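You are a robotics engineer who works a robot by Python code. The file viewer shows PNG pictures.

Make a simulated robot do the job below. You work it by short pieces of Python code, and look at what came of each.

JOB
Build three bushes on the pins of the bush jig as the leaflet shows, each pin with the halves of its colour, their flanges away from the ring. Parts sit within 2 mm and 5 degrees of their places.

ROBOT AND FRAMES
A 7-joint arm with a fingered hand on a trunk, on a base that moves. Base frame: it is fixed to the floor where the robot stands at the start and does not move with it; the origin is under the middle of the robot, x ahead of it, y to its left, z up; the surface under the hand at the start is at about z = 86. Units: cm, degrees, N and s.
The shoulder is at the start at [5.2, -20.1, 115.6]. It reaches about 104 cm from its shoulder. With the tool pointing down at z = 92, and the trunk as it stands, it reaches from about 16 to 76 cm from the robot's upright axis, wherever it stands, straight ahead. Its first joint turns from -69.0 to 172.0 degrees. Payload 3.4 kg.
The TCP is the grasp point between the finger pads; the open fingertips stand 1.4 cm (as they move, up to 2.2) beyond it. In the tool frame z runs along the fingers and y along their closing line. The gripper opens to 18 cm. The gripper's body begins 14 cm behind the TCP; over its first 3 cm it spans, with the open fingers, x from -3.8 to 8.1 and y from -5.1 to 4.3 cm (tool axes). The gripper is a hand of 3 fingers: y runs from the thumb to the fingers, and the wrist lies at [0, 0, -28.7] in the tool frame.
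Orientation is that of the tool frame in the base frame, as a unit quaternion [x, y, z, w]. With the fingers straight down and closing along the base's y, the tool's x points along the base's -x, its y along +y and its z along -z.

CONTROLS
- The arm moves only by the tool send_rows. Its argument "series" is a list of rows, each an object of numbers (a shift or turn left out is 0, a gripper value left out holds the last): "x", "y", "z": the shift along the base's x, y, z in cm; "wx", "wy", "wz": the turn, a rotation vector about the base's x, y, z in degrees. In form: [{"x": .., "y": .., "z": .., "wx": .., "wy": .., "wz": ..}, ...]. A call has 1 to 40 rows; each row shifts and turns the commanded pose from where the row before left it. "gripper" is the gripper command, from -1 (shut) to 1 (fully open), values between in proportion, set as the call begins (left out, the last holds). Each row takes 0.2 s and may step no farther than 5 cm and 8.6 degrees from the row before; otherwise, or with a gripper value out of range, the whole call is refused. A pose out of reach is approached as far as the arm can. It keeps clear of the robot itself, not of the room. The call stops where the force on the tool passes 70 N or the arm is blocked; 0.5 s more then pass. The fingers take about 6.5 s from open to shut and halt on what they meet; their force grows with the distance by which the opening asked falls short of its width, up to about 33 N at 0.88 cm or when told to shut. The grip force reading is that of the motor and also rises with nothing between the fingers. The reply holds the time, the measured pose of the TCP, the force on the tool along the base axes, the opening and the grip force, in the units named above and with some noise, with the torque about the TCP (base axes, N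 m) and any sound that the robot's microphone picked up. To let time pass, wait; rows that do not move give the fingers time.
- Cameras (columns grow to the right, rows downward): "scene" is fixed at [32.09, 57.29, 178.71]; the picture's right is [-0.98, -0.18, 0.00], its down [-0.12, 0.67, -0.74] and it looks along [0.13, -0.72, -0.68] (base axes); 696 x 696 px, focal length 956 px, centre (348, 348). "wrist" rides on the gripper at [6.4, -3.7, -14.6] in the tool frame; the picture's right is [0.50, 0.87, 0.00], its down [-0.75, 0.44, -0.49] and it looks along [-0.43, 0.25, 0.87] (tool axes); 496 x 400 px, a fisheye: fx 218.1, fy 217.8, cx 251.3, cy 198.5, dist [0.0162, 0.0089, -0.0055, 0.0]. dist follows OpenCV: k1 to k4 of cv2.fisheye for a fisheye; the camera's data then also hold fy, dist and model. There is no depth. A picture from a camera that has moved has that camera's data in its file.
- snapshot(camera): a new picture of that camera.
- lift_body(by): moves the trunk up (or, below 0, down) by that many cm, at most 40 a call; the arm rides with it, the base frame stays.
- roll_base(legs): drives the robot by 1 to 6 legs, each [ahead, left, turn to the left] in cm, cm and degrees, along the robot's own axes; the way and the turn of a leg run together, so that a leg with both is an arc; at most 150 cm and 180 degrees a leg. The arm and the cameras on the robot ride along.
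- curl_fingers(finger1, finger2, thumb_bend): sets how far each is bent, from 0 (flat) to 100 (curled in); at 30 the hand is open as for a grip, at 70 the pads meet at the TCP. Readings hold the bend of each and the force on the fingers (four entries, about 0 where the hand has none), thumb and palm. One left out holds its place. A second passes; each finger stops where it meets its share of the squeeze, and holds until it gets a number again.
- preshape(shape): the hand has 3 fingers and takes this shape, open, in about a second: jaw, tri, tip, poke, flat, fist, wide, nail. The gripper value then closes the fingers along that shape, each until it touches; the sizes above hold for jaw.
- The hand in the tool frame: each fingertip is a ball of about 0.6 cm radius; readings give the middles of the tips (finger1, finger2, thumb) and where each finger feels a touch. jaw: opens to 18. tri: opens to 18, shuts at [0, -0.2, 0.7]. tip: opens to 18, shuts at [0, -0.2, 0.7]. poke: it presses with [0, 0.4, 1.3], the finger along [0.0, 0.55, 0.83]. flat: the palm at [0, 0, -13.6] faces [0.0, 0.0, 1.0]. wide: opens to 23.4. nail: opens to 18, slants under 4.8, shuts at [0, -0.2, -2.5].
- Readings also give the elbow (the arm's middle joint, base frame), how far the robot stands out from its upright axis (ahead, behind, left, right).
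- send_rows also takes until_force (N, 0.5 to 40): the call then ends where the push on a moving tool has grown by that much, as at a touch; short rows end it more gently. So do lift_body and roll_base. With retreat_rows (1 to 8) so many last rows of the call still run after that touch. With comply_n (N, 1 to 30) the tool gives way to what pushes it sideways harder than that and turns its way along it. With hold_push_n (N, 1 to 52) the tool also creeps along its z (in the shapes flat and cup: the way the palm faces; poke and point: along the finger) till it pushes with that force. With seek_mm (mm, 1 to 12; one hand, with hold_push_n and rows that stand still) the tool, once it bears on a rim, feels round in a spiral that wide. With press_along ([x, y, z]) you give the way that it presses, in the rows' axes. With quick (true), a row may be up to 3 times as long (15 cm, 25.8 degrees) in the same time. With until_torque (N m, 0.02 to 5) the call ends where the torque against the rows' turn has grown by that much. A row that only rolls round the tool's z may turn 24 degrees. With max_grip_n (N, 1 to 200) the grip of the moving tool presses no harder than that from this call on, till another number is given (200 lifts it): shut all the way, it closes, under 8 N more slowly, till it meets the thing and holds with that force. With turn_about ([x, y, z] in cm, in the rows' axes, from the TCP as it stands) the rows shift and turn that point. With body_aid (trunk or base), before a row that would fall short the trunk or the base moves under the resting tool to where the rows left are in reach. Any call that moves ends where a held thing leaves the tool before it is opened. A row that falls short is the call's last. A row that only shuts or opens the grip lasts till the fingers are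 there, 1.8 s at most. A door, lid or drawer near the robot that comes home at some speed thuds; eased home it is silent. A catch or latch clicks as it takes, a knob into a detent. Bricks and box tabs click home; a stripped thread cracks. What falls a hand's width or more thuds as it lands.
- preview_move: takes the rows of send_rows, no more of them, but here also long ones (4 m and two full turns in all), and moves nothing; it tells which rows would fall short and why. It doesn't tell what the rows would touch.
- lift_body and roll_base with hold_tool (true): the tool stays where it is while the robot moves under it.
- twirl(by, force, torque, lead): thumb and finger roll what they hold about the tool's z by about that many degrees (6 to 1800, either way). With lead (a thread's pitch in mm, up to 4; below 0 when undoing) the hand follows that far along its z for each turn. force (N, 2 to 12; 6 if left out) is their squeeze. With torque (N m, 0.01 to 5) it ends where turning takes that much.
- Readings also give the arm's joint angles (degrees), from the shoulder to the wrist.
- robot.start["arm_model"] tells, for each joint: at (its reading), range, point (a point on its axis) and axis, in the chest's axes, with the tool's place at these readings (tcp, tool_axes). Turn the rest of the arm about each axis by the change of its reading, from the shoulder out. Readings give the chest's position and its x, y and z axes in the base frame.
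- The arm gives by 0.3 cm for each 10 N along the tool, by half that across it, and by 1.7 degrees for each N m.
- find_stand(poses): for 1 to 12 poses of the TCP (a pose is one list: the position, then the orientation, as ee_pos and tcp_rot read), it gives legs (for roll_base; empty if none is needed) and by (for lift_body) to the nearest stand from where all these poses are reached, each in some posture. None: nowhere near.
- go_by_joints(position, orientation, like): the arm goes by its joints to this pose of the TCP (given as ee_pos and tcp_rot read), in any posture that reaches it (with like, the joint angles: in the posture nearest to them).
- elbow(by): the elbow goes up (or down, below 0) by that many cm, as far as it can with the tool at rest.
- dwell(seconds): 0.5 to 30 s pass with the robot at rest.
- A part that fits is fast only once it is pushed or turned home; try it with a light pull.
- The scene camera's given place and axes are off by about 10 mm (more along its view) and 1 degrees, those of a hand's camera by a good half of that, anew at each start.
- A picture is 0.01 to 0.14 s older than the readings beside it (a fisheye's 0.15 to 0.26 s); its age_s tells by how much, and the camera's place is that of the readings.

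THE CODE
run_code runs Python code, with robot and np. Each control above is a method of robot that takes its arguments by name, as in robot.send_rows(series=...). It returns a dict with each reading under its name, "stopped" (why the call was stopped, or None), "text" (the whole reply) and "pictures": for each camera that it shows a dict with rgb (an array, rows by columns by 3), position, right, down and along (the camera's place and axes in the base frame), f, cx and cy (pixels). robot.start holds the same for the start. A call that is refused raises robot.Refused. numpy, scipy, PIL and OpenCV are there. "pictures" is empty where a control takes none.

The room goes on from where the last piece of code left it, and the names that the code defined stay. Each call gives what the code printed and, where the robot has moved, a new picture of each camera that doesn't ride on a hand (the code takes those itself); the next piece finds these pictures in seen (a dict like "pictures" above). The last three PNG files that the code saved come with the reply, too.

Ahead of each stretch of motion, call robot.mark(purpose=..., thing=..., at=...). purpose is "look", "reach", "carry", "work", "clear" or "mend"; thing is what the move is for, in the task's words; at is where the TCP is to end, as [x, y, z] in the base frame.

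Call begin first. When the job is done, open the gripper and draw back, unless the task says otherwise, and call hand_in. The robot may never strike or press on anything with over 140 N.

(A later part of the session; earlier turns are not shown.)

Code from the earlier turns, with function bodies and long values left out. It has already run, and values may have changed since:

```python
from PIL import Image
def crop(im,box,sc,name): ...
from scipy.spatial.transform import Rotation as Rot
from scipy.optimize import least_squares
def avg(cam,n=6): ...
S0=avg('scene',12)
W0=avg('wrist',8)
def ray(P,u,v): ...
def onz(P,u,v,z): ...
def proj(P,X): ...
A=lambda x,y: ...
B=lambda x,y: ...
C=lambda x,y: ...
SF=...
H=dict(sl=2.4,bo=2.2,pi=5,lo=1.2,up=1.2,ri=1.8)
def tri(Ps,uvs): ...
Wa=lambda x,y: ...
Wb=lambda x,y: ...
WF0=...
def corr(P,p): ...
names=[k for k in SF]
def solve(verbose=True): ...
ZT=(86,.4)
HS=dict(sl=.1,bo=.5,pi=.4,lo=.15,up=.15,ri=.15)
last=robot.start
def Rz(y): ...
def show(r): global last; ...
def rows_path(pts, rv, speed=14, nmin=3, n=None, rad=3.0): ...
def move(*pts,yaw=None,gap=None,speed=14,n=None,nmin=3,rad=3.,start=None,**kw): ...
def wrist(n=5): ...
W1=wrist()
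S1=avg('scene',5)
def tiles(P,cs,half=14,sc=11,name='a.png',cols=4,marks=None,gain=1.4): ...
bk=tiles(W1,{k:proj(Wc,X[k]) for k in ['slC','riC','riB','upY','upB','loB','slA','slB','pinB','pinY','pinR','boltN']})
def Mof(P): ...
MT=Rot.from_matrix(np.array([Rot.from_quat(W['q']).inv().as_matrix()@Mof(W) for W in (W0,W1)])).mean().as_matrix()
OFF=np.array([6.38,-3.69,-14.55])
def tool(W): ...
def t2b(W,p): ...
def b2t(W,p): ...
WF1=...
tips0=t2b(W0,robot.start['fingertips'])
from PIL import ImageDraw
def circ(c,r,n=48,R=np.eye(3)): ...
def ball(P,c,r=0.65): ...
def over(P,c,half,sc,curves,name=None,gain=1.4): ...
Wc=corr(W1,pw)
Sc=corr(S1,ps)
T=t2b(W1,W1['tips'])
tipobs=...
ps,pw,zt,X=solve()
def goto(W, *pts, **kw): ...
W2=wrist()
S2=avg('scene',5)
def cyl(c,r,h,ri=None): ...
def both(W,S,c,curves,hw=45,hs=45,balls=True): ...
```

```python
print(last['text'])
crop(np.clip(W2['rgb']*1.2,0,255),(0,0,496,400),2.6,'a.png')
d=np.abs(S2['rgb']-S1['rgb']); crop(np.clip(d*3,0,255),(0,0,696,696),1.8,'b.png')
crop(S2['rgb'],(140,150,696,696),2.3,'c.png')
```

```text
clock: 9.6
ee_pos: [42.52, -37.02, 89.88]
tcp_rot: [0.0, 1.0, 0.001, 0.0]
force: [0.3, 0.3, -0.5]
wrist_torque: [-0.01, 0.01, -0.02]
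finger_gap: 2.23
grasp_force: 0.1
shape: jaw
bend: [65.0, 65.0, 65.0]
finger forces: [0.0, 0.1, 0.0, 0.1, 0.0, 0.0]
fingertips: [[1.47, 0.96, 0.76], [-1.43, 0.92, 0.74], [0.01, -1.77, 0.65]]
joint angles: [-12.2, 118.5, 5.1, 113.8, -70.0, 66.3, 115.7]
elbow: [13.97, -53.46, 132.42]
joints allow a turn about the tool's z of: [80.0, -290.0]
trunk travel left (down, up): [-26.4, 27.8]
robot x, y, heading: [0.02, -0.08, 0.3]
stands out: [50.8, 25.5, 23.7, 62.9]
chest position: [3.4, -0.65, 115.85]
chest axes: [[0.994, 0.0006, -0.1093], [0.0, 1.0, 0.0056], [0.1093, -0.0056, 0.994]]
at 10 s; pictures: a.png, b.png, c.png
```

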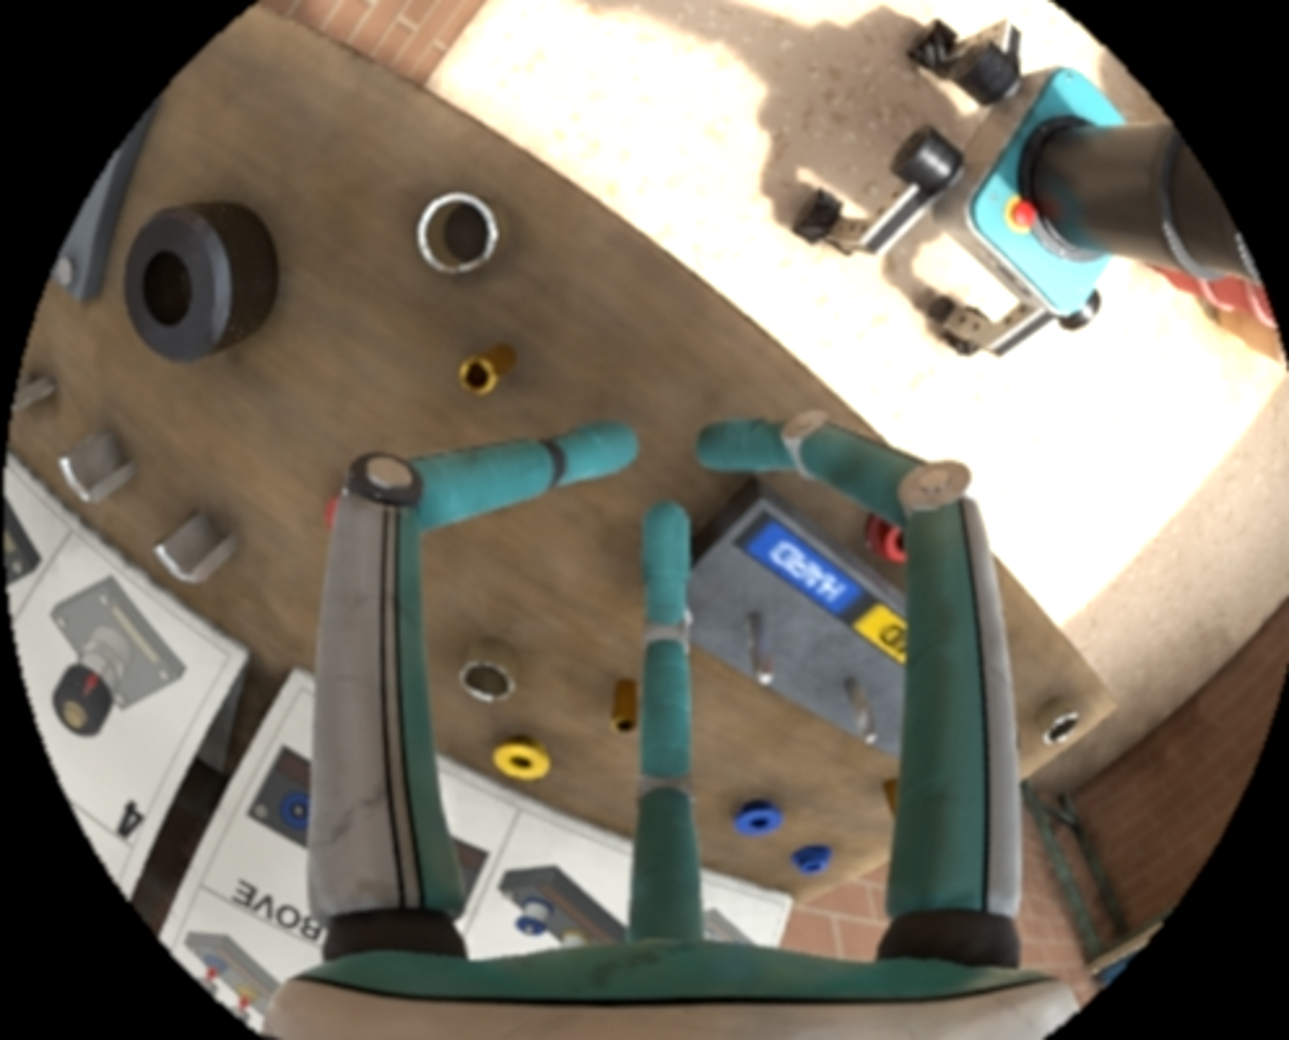

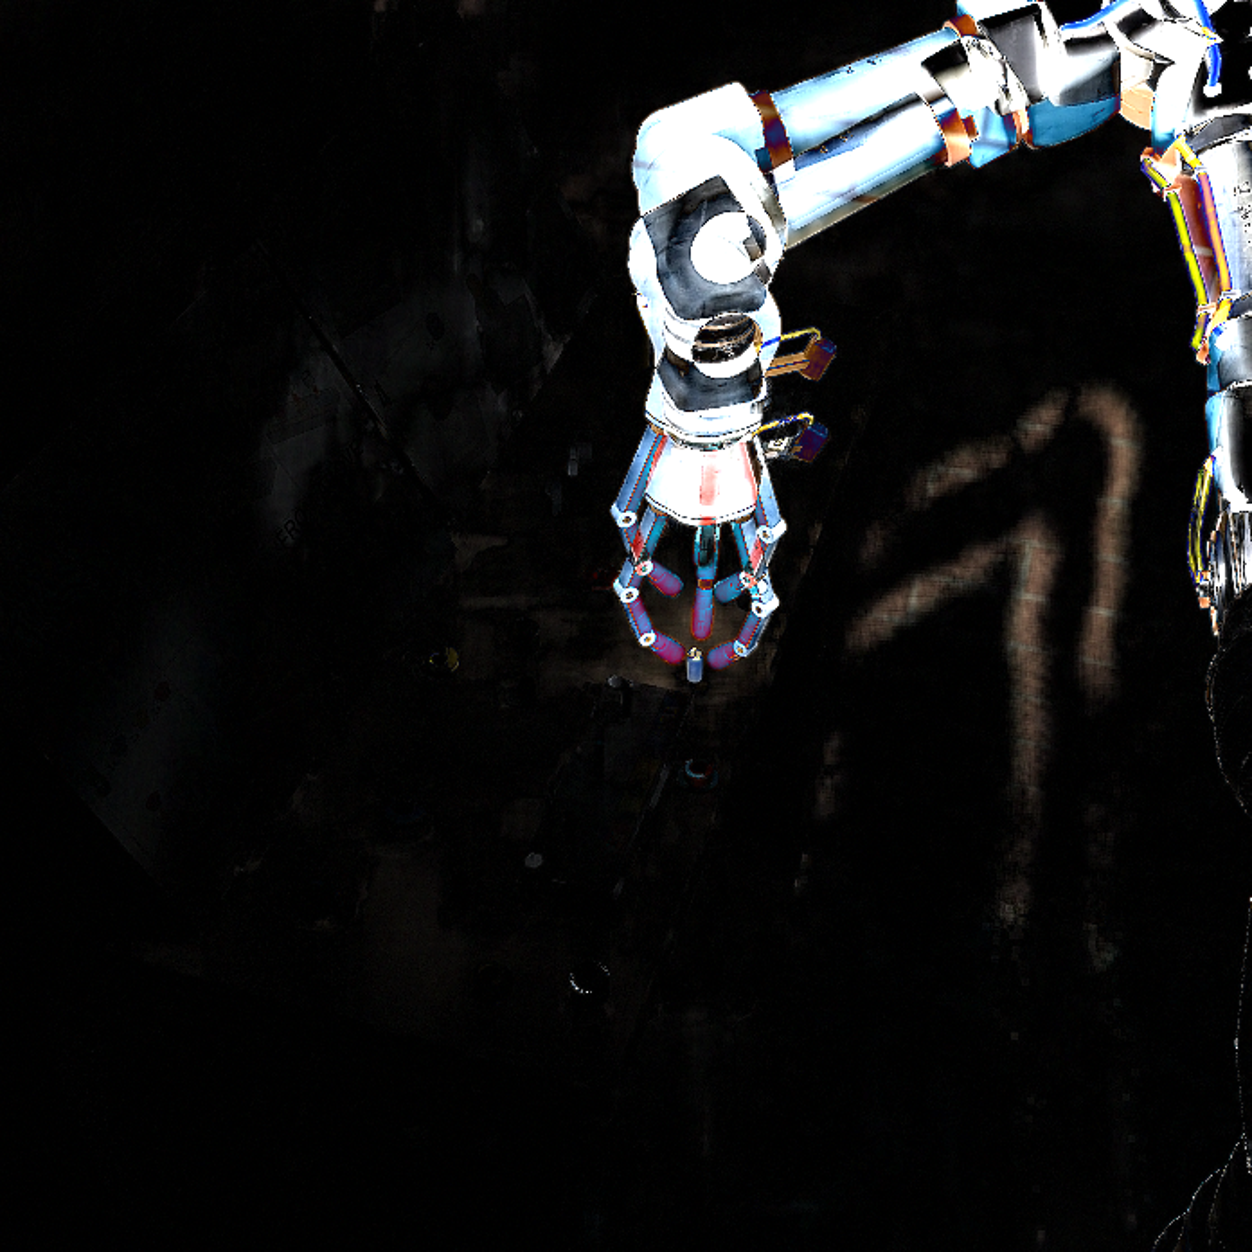

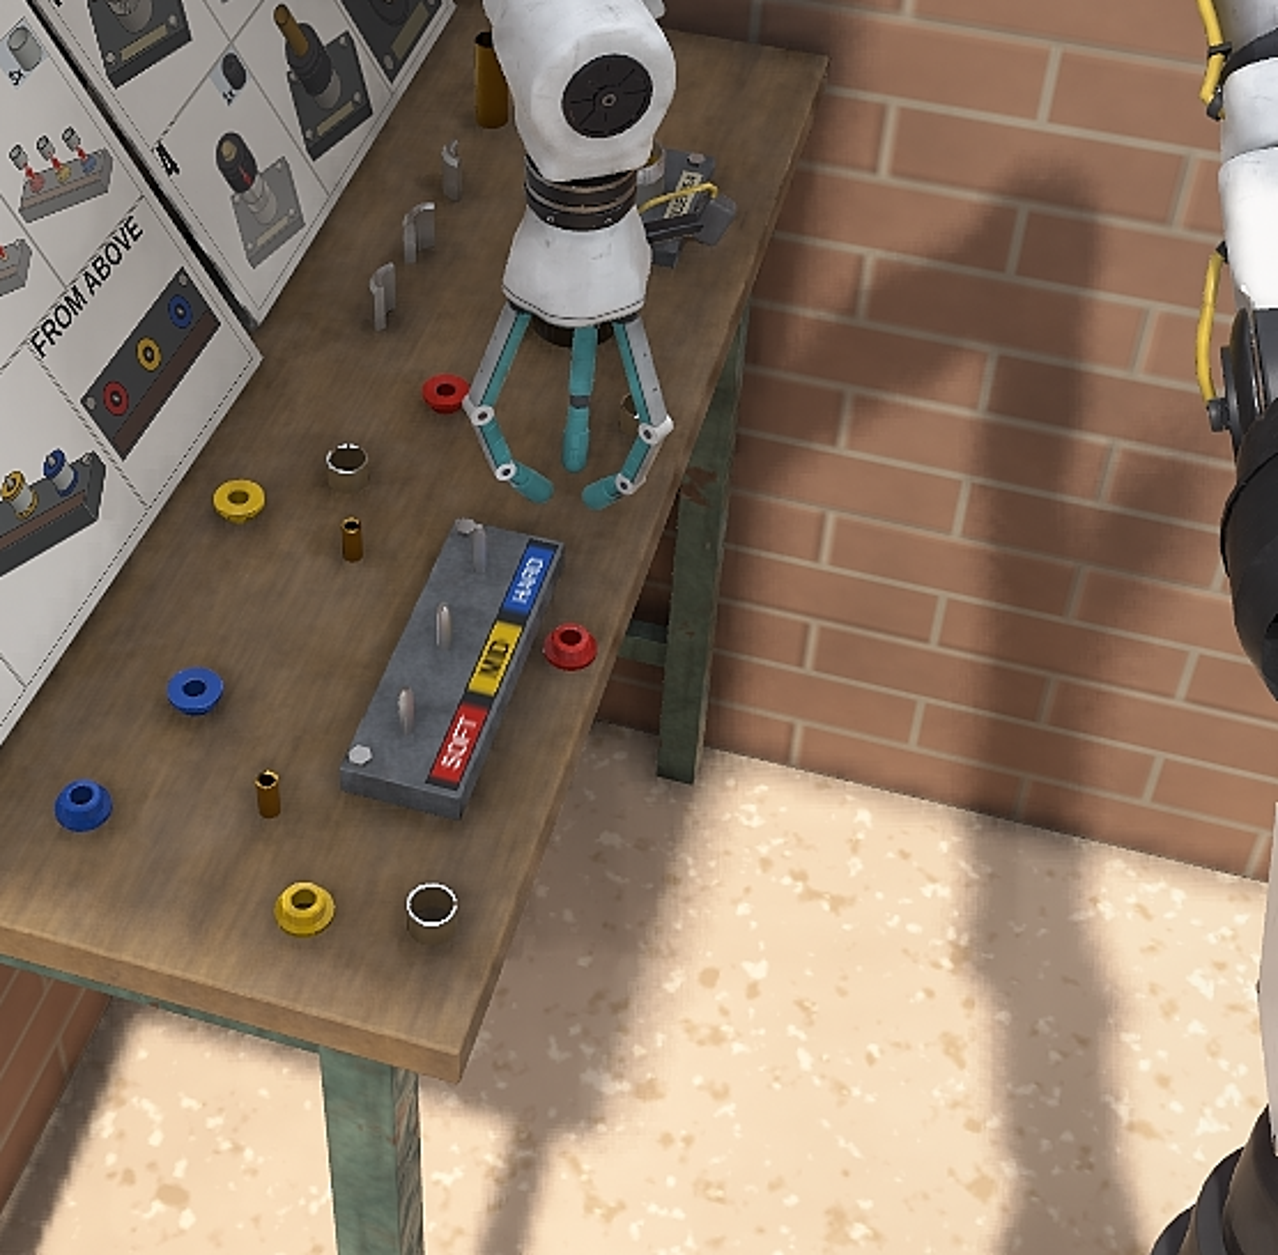

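```python
Wc=corr(W2,pw)
X['slN']=onz(Wc,479/2.6,375/2.6,88.62); print(X['slN'])
bk=tiles(W2,{k:proj(Wc,X[k]) for k in ['slN','riC','riB','upY','upB','loB','riA','slB','pinB','pinY']},half=17,sc=9)
over(Wc,proj(Wc,(X['pinY']+X['pinB'])/2-[0,0,1.5]),36,15,[np.array([X[k]-[0,0,h] for h in np.arange(0,3.3,.4)]) for k in('pinB','pinY')],'c.png')
```

```text
[ 42.95595609 -43.50594426  88.62      ]
c.png origin 280 228 scale 15
at 10 s; pictures: a.png, c.png
```

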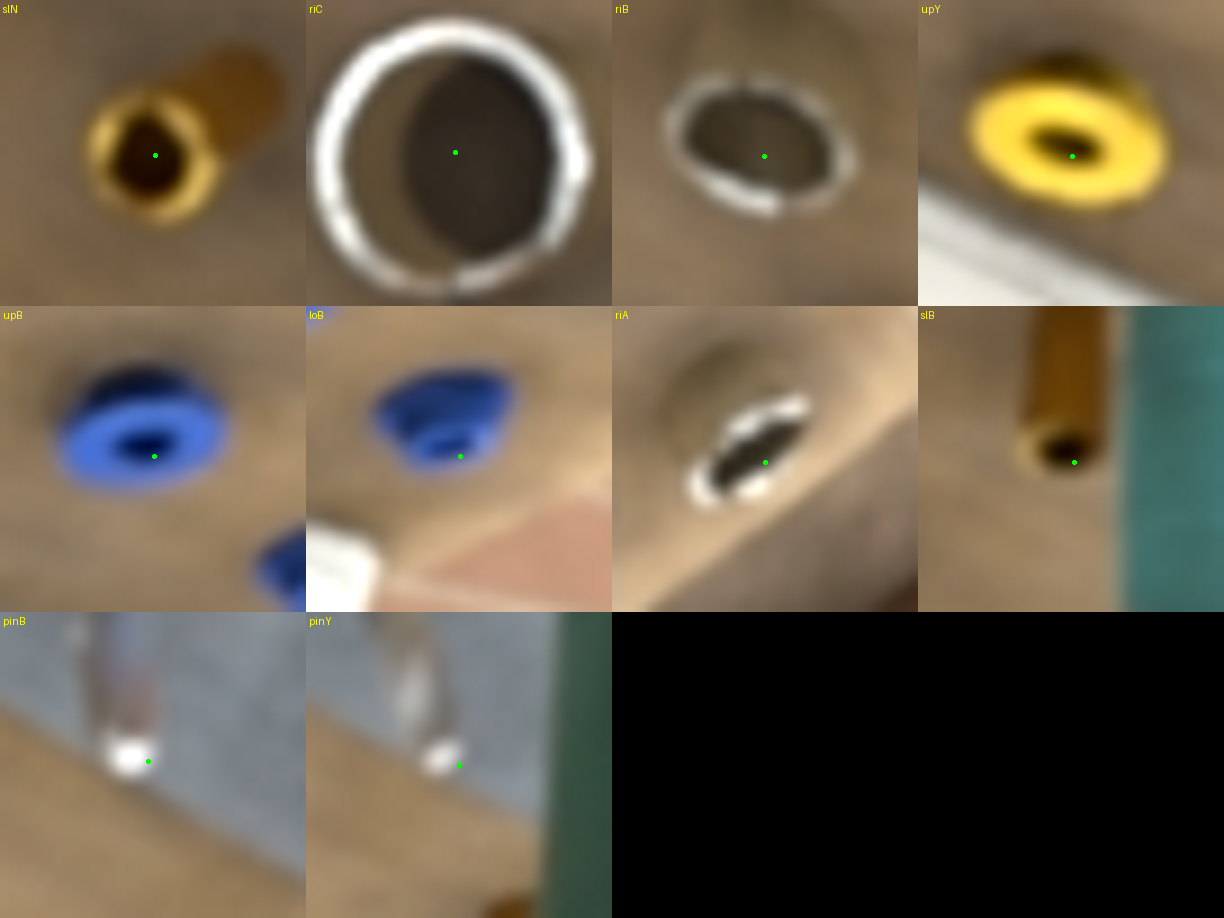

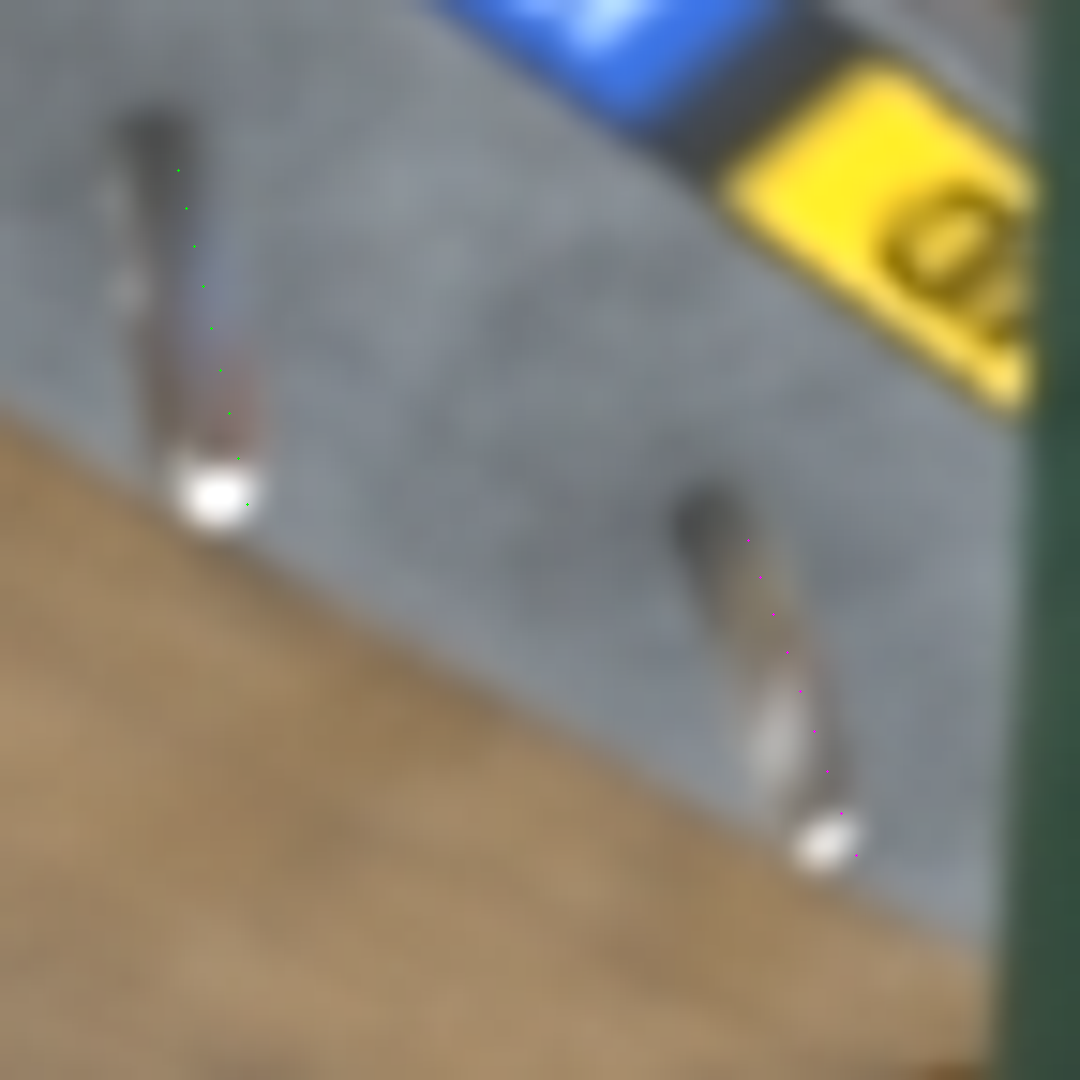

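```python
uvN=bk('slN',151,157)
WF2=dict(riC=bk('riC',450,158),riB=bk('riB',759,143),upY=bk('upY',1067,144),upB=bk('upB',144,444),loB=bk('loB',452,446),riA=bk('riA',753,451),slB=bk('slB',1063,450),pinB=bk('pinB',130,756),pinY=bk('pinY',441,757))
raw=[(W0,WF0),(W1,WF1),(W2,WF2)]
W0['tips']=np.array(robot.start['fingertips'])
rawt=[('w',W0,W0,tipobs[0][3],1.2),('s',S0,W0,tipobs[1][3],1.),('w',W1,W1,tipobs[2][3],.7),('s',S1,W1,tipobs[3][3],.7),
 ('w',W2,W2,np.array([(767,462),(536,795),(310,450)])/12+[212,134],.7),('s',S2,W2,np.array([(684,582),(414,545),(584,383)])/12+[341,318],.7)]
def variant(W,a):
    Q=dict(W); Q['position']=W['position']+a*(W['ee']-tool(W)[0]); return Q
for a in (0,1):
    views=[(variant(W,a),F) for W,F in raw]
    tipobs=[(c,variant(P,a) if c=='w' else P,t2b(variant(W,a),W['tips']),uv,sg) for c,P,W,uv,sg in rawt]
    print('---',a); o=solve(); print(onz(corr(variant(W2,a),o[1]),*uvN,o[2]+2.5)-tool(variant(W2,a))[0])
```

```text
--- 0
ps [-0.12 -0.65 -0.88 -0.32  0.48  0.37] pw [-0.13  0.32 -0.83  0.08 -0.91 -0.41] [0.05 0.04 0.07 0.1  0.14 0.18] zt 85.95 0.09 {'sl': 2.52, 'bo': 2.37, 'pi': 5.26, 'lo': 1.13, 'up': 1.13, 'ri': 1.62} cost 47.5 156
slB [ 54.9  -31.89  88.47] [0.06 0.06] [-0.1 -0.1] [[0.2, -0.3], [-0.6, -0.4], [0.5, 0.5]]
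slC [ 42.79 -36.86  88.47] [0.04 0.05] [0.2 0.1] [[0.5, 0.1], [-0.4, 0.1]]
boltF [ 48.28 -33.11  88.32] [0.05 0.08] [ 0.  -0.2] [[0.4, 0.1]]
boltN [ 50.87 -15.11  88.32] [0.1  0.08] [-0.1  0. ] [[0.2, -0.1], [-0.2, -0.3]]
pinB [ 47.   -30.25  91.21] [0.05 0.06] [ 0.1 -0.4] [[-1.0, 0.1], [0.6, 0.0]]
pinY [ 47.92 -23.86  91.21] [0.07 0.08] [-0.2 -0.2] [[-0.8, -0.4], [0.8, 0.3]]
pinR [ 48.8  -17.52  91.21] [0.09 0.1 ] [-0.2  0.5] [[-0.0, -0.3]]
loR [ 41.06 -26.49  87.08] [0.06 0.07] [ 0.  -0.1] [[0.1, 0.2]]
upB [ 61.13 -19.17  87.08] [0.1 0.1] [ 0. -0.] [[0.1, 0.0], [-0.6, -0.3], [0.4, 0.6]]
loB [ 65.09 -10.91  87.08] [0.13 0.12] [-0. -0.] [[0.1, 0.0], [-0.3, -0.4], [0.3, 0.5]]
slA [ 55.28 -12.51  88.47] [0.11 0.09] [0.1 0.1] [[-0.1, 0.4], [-0.3, -0.3]]
loY [51.97 -6.4  87.08] [0.13 0.1 ] [0.  0.1] [[-0.4, -0.2]]
riA [45.42 -6.84 87.58] [0.12 0.1 ] [ 0.  -0.1] [[0.3, 0.4]]
upY [ 62.46 -34.4   87.08] [0.07 0.09] [-0.  0.] [[0.1, 0.1], [-0.4, -0.6], [0.2, 0.4]]
riB [ 56.6  -38.3   87.58] [0.06 0.07] [-0.1  0.2] [[-0.4, -0.5], [0.2, 0.2]]
upR [ 51.86 -46.22  87.08] [0.07 0.08] [-0.  0.] [[-0.0, -0.0]]
riC [ 39.39 -46.32  87.58] [0.05 0.05] [0.  0.1] [[0.1, 0.0], [-0.5, 0.2], [0.2, -0.2]]
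w [[0.8, 1.8], [0.2, -1.6], [0.8, 0.7]]
s [[-0.8, -0.2], [0.9, 0.4], [-0.0, 0.7]]
w [[-0.7, 0.5], [0.2, -0.4], [-0.4, 0.3]]
s [[-0.1, -0.6], [0.8, -0.5], [0.7, -0.3]]
w [[0.2, 0.0], [0.7, -0.8], [-0.4, 0.2]]
s [[-1.0, -0.4], [0.5, -0.1], [-0.5, 0.9]]
[ 0.32960417 -6.6820616  -1.41159703]
--- 1
ps [ 0.72 -0.5  -0.85 -0.25  0.17  0.03] pw [-0.19  0.32 -0.85  0.07 -0.69 -0.88] [0.05 0.04 0.07 0.11 0.15 0.19] zt 85.99 0.1 {'sl': 2.55, 'bo': 2.37, 'pi': 5.24, 'lo': 1.12, 'up': 1.12, 'ri': 1.6} cost 97.5 156
slB [ 54.73 -31.83  88.53] [0.06 0.07] [-0.1 -0.2] [[0.2, -0.1], [-0.6, -1.0], [0.6, 1.2]]
slC [ 42.7  -36.87  88.53] [0.04 0.05] [-0.1  0.2] [[0.6, 0.5], [-0.3, -0.5]]
boltF [ 48.13 -33.13  88.36] [0.06 0.08] [ 0.1 -0.3] [[0.4, 0.3]]
boltN [ 50.57 -15.09  88.36] [0.1  0.09] [-0.2 -0. ] [[0.3, 0.2], [-0.1, -0.9]]
pinB [ 46.84 -30.24  91.22] [0.06 0.06] [ 0.  -0.2] [[-0.9, -0.8], [0.6, 0.9]]
pinY [ 47.68 -23.85  91.22] [0.07 0.09] [-0.2  0.1] [[-0.7, -1.3], [0.7, 0.8]]
pinR [ 48.54 -17.49  91.22] [0.1  0.11] [-0.5  0.7] [[0.0, -0.9]]
loR [ 40.86 -26.57  87.11] [0.06 0.07] [ 0.1 -0.1] [[0.2, 0.3]]
upB [ 60.85 -19.06  87.11] [0.1 0.1] [0. 0.] [[0.2, 0.1], [-0.6, -0.9], [0.3, 0.9]]
loB [ 64.74 -10.77  87.11] [0.13 0.12] [0. 0.] [[0.1, 0.1], [-0.3, -0.9], [0.2, 0.7]]
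slA [ 54.95 -12.44  88.53] [0.12 0.1 ] [0. 0.] [[0.0, 0.7], [-0.1, -0.7]]
loY [51.59 -6.38 87.11] [0.14 0.1 ] [0.  0.1] [[-0.4, -0.0]]
riA [45.04 -6.87 87.59] [0.13 0.11] [ 0.2 -0. ] [[0.0, 0.9]]
upY [ 62.31 -34.3   87.11] [0.07 0.09] [-0.  0.] [[0.1, 0.1], [-0.6, -1.4], [0.3, 0.6]]
riB [ 56.49 -38.26  87.59] [0.06 0.07] [-0.1  0.2] [[-0.6, -1.5], [0.3, 0.6]]
upR [ 51.82 -46.22  87.11] [0.07 0.08] [0. 0.] [[-0.0, 0.0]]
riC [ 39.34 -46.44  87.59] [0.05 0.05] [0.1 0.2] [[0.1, 0.0], [-0.6, -1.1], [0.2, 0.7]]
w [[1.0, 2.9], [-0.6, -1.6], [1.3, -0.2]]
s [[-0.8, 0.1], [1.1, -0.1], [1.1, 0.8]]
w [[-0.6, 0.7], [0.0, -0.4], [-0.2, 0.2]]
s [[-0.9, -0.5], [-0.1, -0.5], [0.1, -0.2]]
w [[0.2, 0.2], [0.5, -0.8], [-0.3, 0.0]]
s [[-0.4, -0.4], [1.1, -0.3], [0.2, 0.8]]
[ 0.38078265 -6.68562144 -1.39182018]
at 10 s; pictures: none, as the robot has not moved
```

```python
def shifted(W,d):
    # apply a true-pose error d (shift, turn about TCP) to the given camera place
    t,R=tool(W); dR=Rot.from_rotvec(np.radians(d[3:])).as_matrix(); Q=dict(W)
    Q['position']=t+d[:3]+dR@(W['position']-t)
    for k in('right','down','along'): Q[k]=dR@W[k]
    return Q
def solve2(verbose=True):
    nv=len(raw); nH=len(H); nn=len(names)
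    def unpack(x): return x[:6],x[6:12],x[12],dict(zip(H,x[13:13+nH])),x[13+nH:13+nH+2*nn].reshape(-1,2),x[13+nH+2*nn:].reshape(-1,6)
    def res(x,rep=False):
        ps,pw,zt,h,xy,D=unpack(x); X={k:np.r_[xy[i],zt+h[k[:2]]] for i,k in enumerate(names)}
        r=[ps[:3]/[1,1,1.5],ps[3:]/1,pw[:3]/[.5,.5,.8],pw[3:]/.6,[(zt-ZT[0])/ZT[1]],(D/[.12,.12,.12,.2,.2,.2]).ravel()]
        r.append([(h[k]-H[k])/HS[k] for k in H]); r.append([(h['lo']-h['up'])/.02]); r.append((X['pinB']+X['pinR']-2*X['pinY'])[:2]/.01)
        Sc=corr(S0,ps); V={id(W):shifted(W,d) for (W,F),d in zip(raw,D)}
        for k in names: r.append((proj(Sc,X[k])-SF[k])/(0.2 if k[:2]!='pi' else np.array([.3,.6])))
        for W,F in raw:
            if not F: continue
            e=proj(corr(V[id(W)],pw),np.array([X[k] for k in F]))-np.array(list(F.values())); r.append(e.ravel()/0.25)
            if rep: print(' view rms',np.sqrt((e**2).mean()).round(2),end=';')
        for c,P,W,uv,sg in rawt:
            e=proj(corr(V[id(W)],pw) if c=='w' else Sc,t2b(V[id(W)],W['tips']))-uv; r.append(e.ravel()/sg)
        return X if rep else np.concatenate(r)
    x0=np.r_[ps,pw,86,list(H.values()),np.concatenate([X[k][:2] for k in names]),np.zeros(6*nv)]
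    o=least_squares(res,x0,loss='soft_l1',f_scale=2); a,b,zt,h,xy,D=unpack(o.x); Xn=res(o.x,True)
    print('\nps',a.round(2),'pw',b.round(2),'zt',round(zt,2),{k:round(float(v),2) for k,v in h.items()},'cost',round(o.cost,1),len(o.fun)); print(D.round(2))
    if verbose: print({k:v.round(2).tolist() for k,v in Xn.items()})
    return a,b,zt,Xn,D
ps,pw,zt,X,D=solve2()
V2=shifted(W2,D[2]); slN=onz(corr(V2,pw),*uvN,X['slB'][2]); print(slN,tool(V2)[0])
```

```text
view rms 0.16; view rms 0.16; view rms 0.11;
ps [-0.12 -0.68 -0.15 -0.33  0.51  0.33] pw [-0.17  0.3  -0.7   0.05 -0.78 -0.38] zt 86.06 {'sl': 2.49, 'bo': 2.32, 'pi': 5.24, 'lo': 1.15, 'up': 1.15, 'ri': 1.66} cost 24.6 176
[[ 0.01 -0.01 -0.08 -0.09  0.02 -0.05]
 [ 0.05 -0.04 -0.06 -0.04  0.01  0.05]
 [-0.06  0.06  0.13  0.04 -0.17  0.04]]
{'slB': [54.8, -31.88, 88.55], 'slC': [42.78, -36.87, 88.55], 'boltF': [48.23, -33.12, 88.38], 'boltN': [50.8, -15.25, 88.38], 'pinB': [46.94, -30.25, 91.3], 'pinY': [47.85, -23.96, 91.3], 'pinR': [48.75, -17.68, 91.3], 'loR': [41.05, -26.5, 87.21], 'upB': [60.97, -19.22, 87.2], 'loB': [64.91, -11.01, 87.21], 'slA': [55.18, -12.65, 88.55], 'loY': [51.88, -6.54, 87.21], 'riA': [45.36, -6.95, 87.72], 'upY': [62.3, -34.36, 87.2], 'riB': [56.46, -38.24, 87.72], 'upR': [51.77, -46.1, 87.2], 'riC': [39.39, -46.2, 87.72]}
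[ 43.00437049 -43.48898832  88.54746589] [ 42.65370992 -36.85599734  89.99621409]
at 10 s; pictures: none, as the robot has not moved
```

```python
print('nut',onz(corr(S0,ps),391,272,89.5))
robot.mark(purpose='reach',thing='brass sleeve, now at its new place',at=[43.0,-43.5,88.4])
p0=tool(V2)[0]
goto(V2,p0+[0,0,1.5],[*slN[:2],p0[2]+1.5],[*slN[:2],89.8],n=10,rad=1.5)
W3=wrist(); S3=avg('scene',5); print(tool(W3)[0])
both(W3,S3,slN,cyl(slN,.6,2.5,.45),hw=30,hs=30)
```

```text
nut [ 44.76806212 -55.67083988  89.5       ]
t 12.2 stop None ee [42.88, -43.45, 89.67] rot [0.11 0.11 0.  ] F [0.3, 0.5, -0.2] gap 2.23 gf 0.0 ff [0.1, 0.0, 0.0, 0.1, 0.0, 0.0] tips [[1.47, 0.96, 0.76], [-1.43, 0.92, 0.74], [0.01, -1.77, 0.65]] {"joints allow a turn about the tool's z of": [90.0, -280.0]}
[ 43.18133457 -43.35654465  89.58839552]
a.png origin 226 147 scale 18
b.png origin 361 301 scale 18
at 12 s; pictures: scene, a.png, b.png
```

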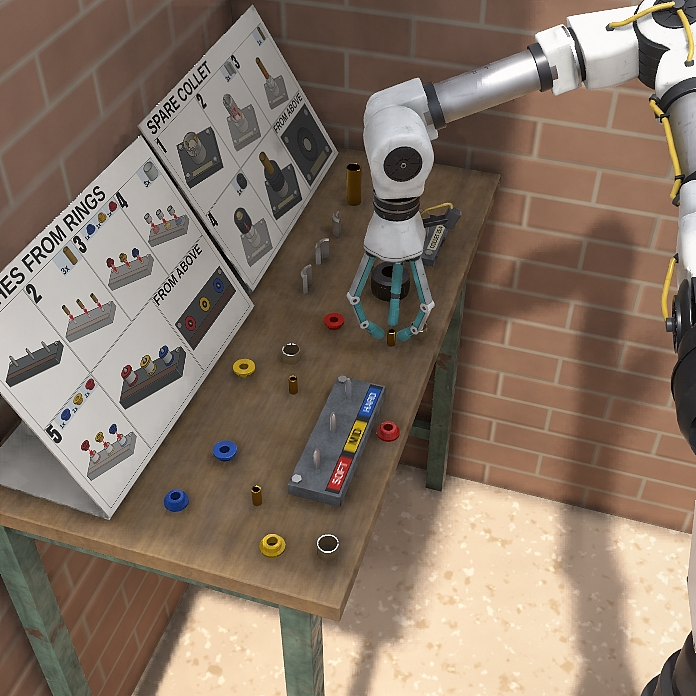

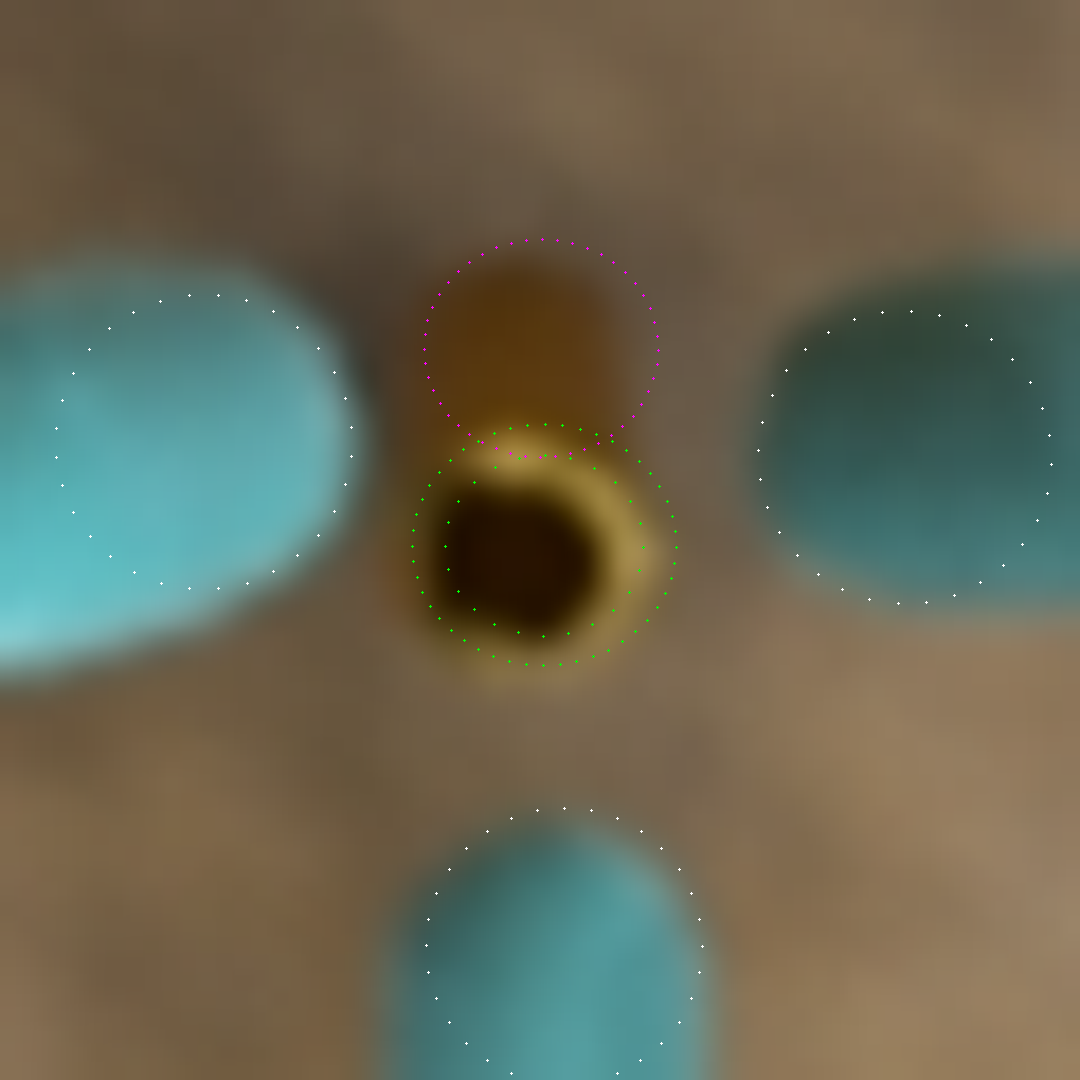

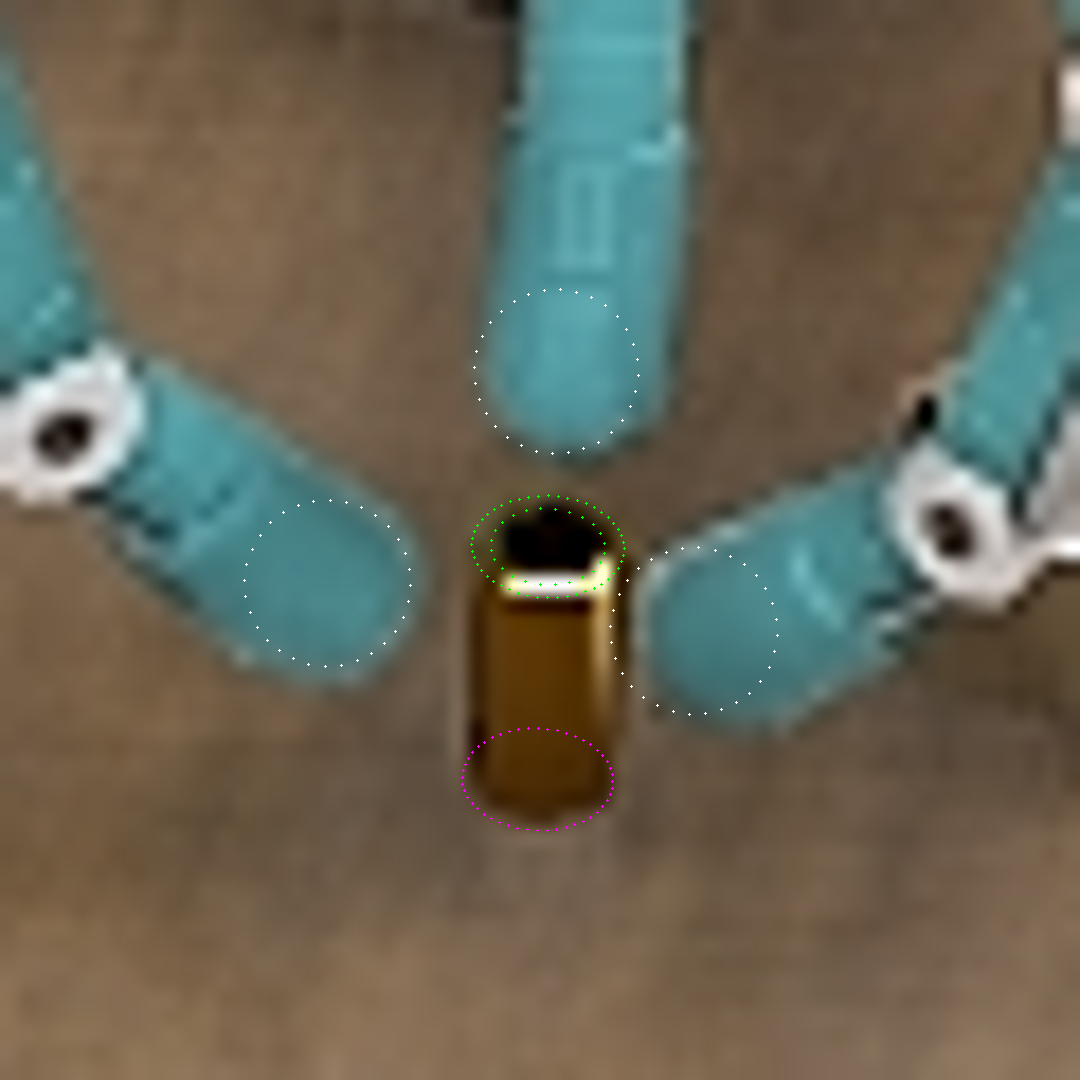

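```python
uv=np.array([521,561])/18+[226,147]
c=onz(corr(W3,pw),*uv,88.5); print(c,c-tool(W3)[0])
goto(W3,[c[0],c[1]-0.02,88.35],n=4)
show(robot.send_rows(series=[{}]*4,gripper=-1,max_grip_n=6))
W4=wrist(); S4=avg('scene',5); print(tool(W4)[0])
both(W4,S4,slN,cyl(slN,.6,2.5,.45),hw=30,hs=30)
```

```text
[ 43.13740993 -43.53400166  88.5       ] [-0.04392464 -0.17745701 -1.08839552]
t 13.4 stop None ee [42.85, -43.65, 88.26] rot [0.11 0.11 0.  ] F [-0.6, -0.1, 0.0] gap 2.23 gf 0.1 ff [0.0, 0.0, 0.0, 0.0, 0.1, 0.0] tips [[1.47, 0.96, 0.76], [-1.43, 0.92, 0.74], [0.01, -1.77, 0.65]] {"joints allow a turn about the tool's z of": [90.0, -280.0]}
t 14.9 stop None ee [42.85, -43.64, 88.26] rot [0.11 0.11 0.  ] F [0.3, 0.4, 0.4] gap 0.88 gf 6.3 ff [5.2, 5.2, 0.0, 0.1, 5.5, 0.1] tips [[1.01, 0.57, 0.73], [-0.86, 0.36, 0.71], [-0.01, -0.85, 0.74]] {'mean force': [0.16, 0.17, 0.14], 'touch': [[0.56, 0.23, 0.7], [-0.56, 0.32, 0.74], [-0.06, -0.48, 0.69]], "joints allow a turn about the tool's z of": [90.0, -280.0]}
[ 43.02394538 -43.6097454   88.32741118]
a.png origin 228 157 scale 18
b.png origin 361 301 scale 18
at 15 s; pictures: scene, a.png, b.png
```

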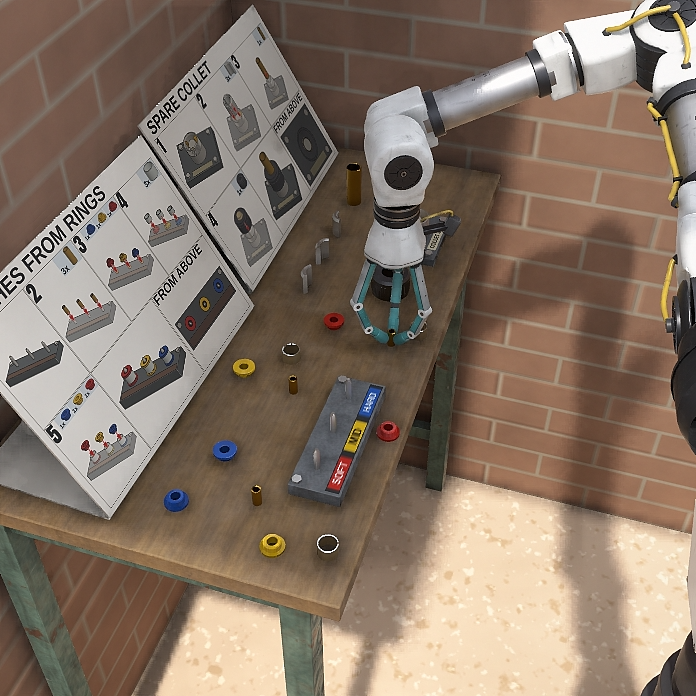

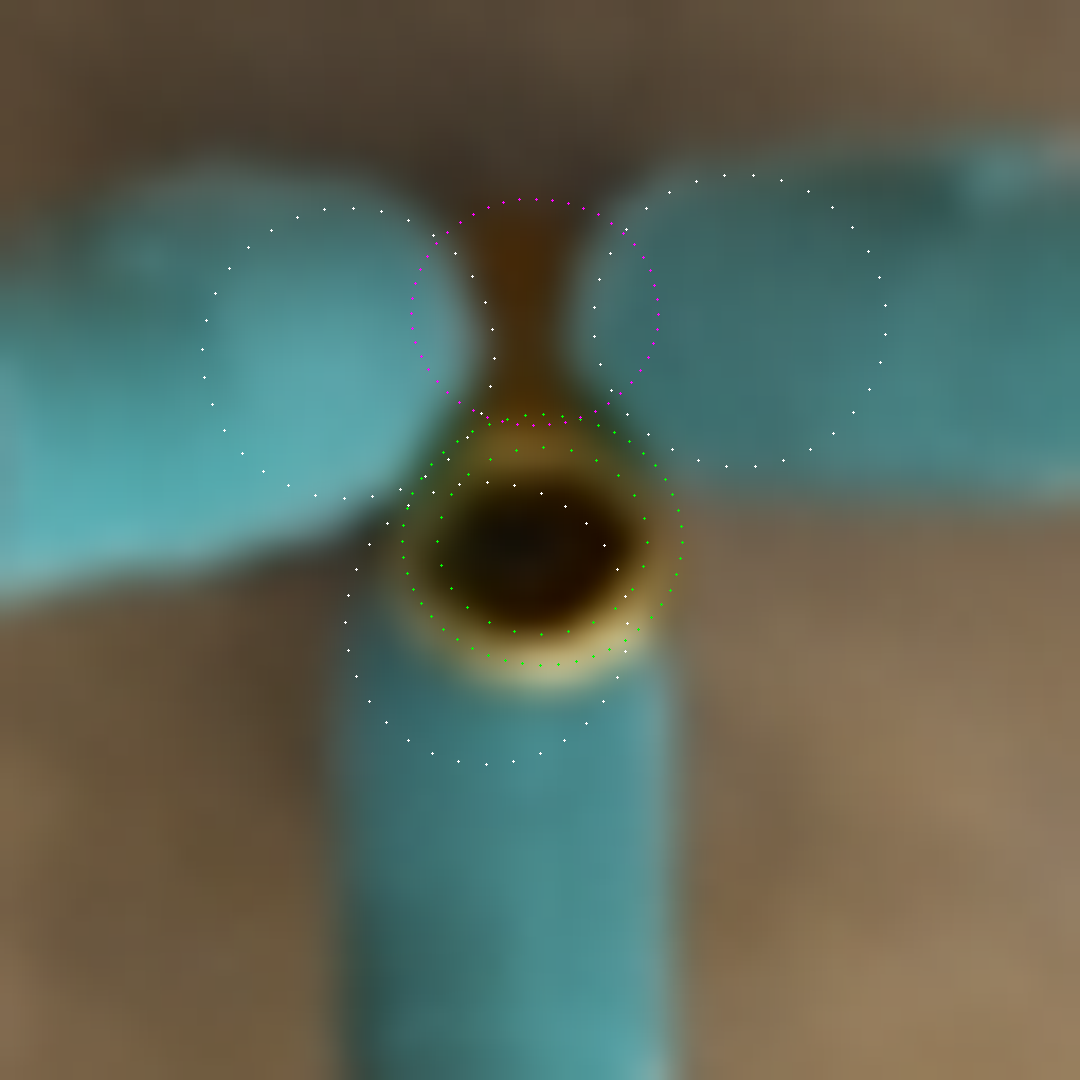

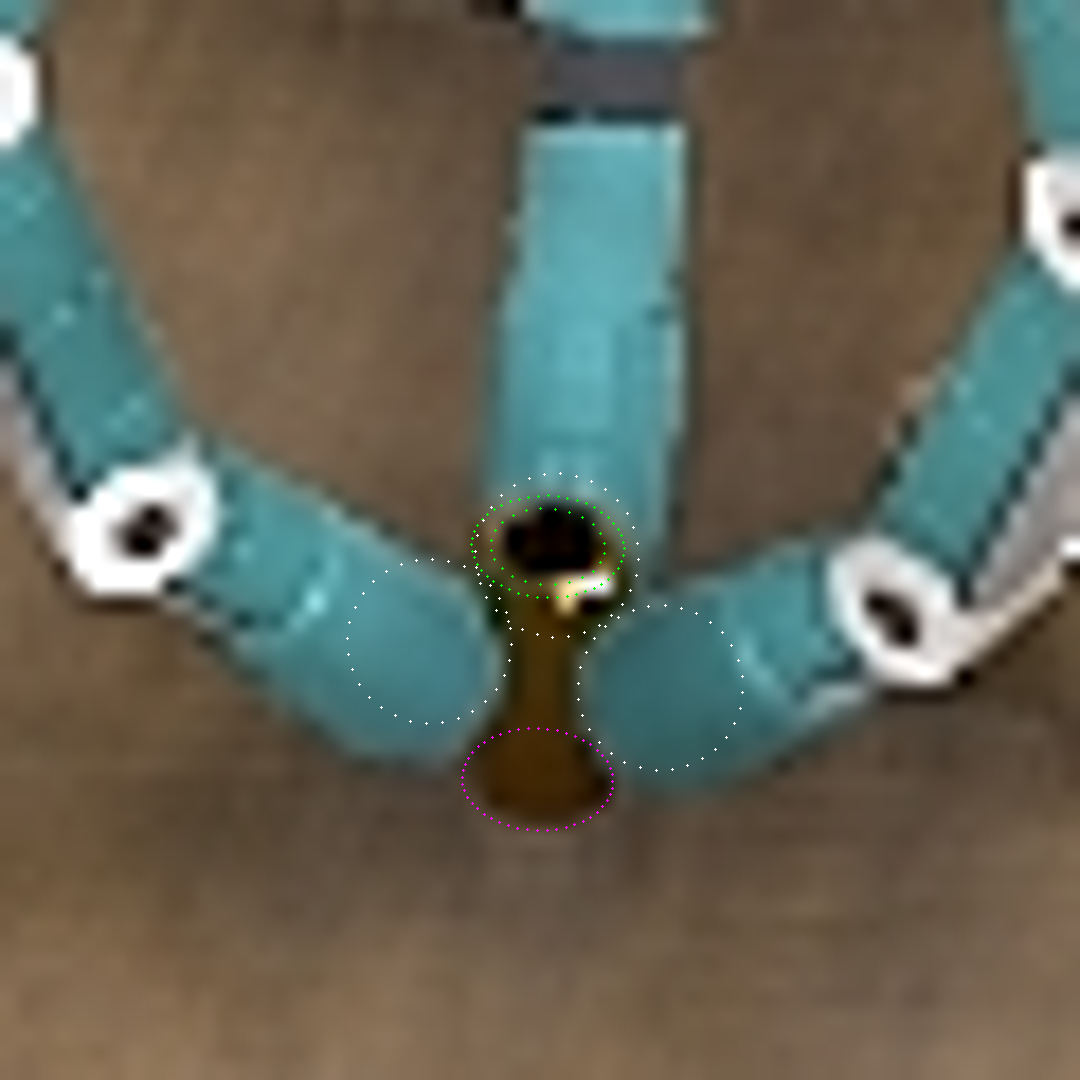

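```python
robot.mark(purpose='carry',thing='brass sleeve onto the blue (HARD) pin',at=[46.9,-30.25,90.4])
p0=tool(W4)[0]; pin=X['pinB']
goto(W4,[p0[0],p0[1],96.5],[pin[0]+0.05,pin[1],96.0],n=16,rad=4)
W5=wrist(); S5=avg('scene',5); print(tool(W5)[0])
def pinc(p): return [np.r_[circ(p,.22,16),circ(p-[0,0,.6],.4,24),circ(p-[0,0,3.2],.4,24)]]
def held(W,zt_,r,h,ri=None,xy=(0,0)): 
    return [np.concatenate(cyl(t2b(W,[xy[0],xy[1],zt_]),r,h,ri))]
both(W5,S5,pin+[0,0,1.5],held(W5,-.2,.6,2.5,.45)+pinc(pin),hw=30,hs=30,balls=False)
```

```text
t 18.6 stop None ee [47.06, -30.19, 96.13] rot [0.11 0.11 0.  ] F [-0.5, 0.6, -0.5] gap 0.87 gf 6.6 ff [5.4, 5.2, 0.1, 0.1, 5.1, 0.0] tips [[1.01, 0.57, 0.73], [-0.86, 0.36, 0.71], [-0.01, -0.85, 0.74]] {'touch': [[0.47, 0.31, 0.75], [-0.48, 0.29, 0.7], [-0.01, -0.55, 0.75]], "joints allow a turn about the tool's z of": [70.0, -300.0]}
[ 47.03665631 -30.07322343  96.0484195 ]
a.png origin 225 138 scale 18
b.png origin 318 341 scale 18
at 19 s; pictures: scene, a.png, b.png
```

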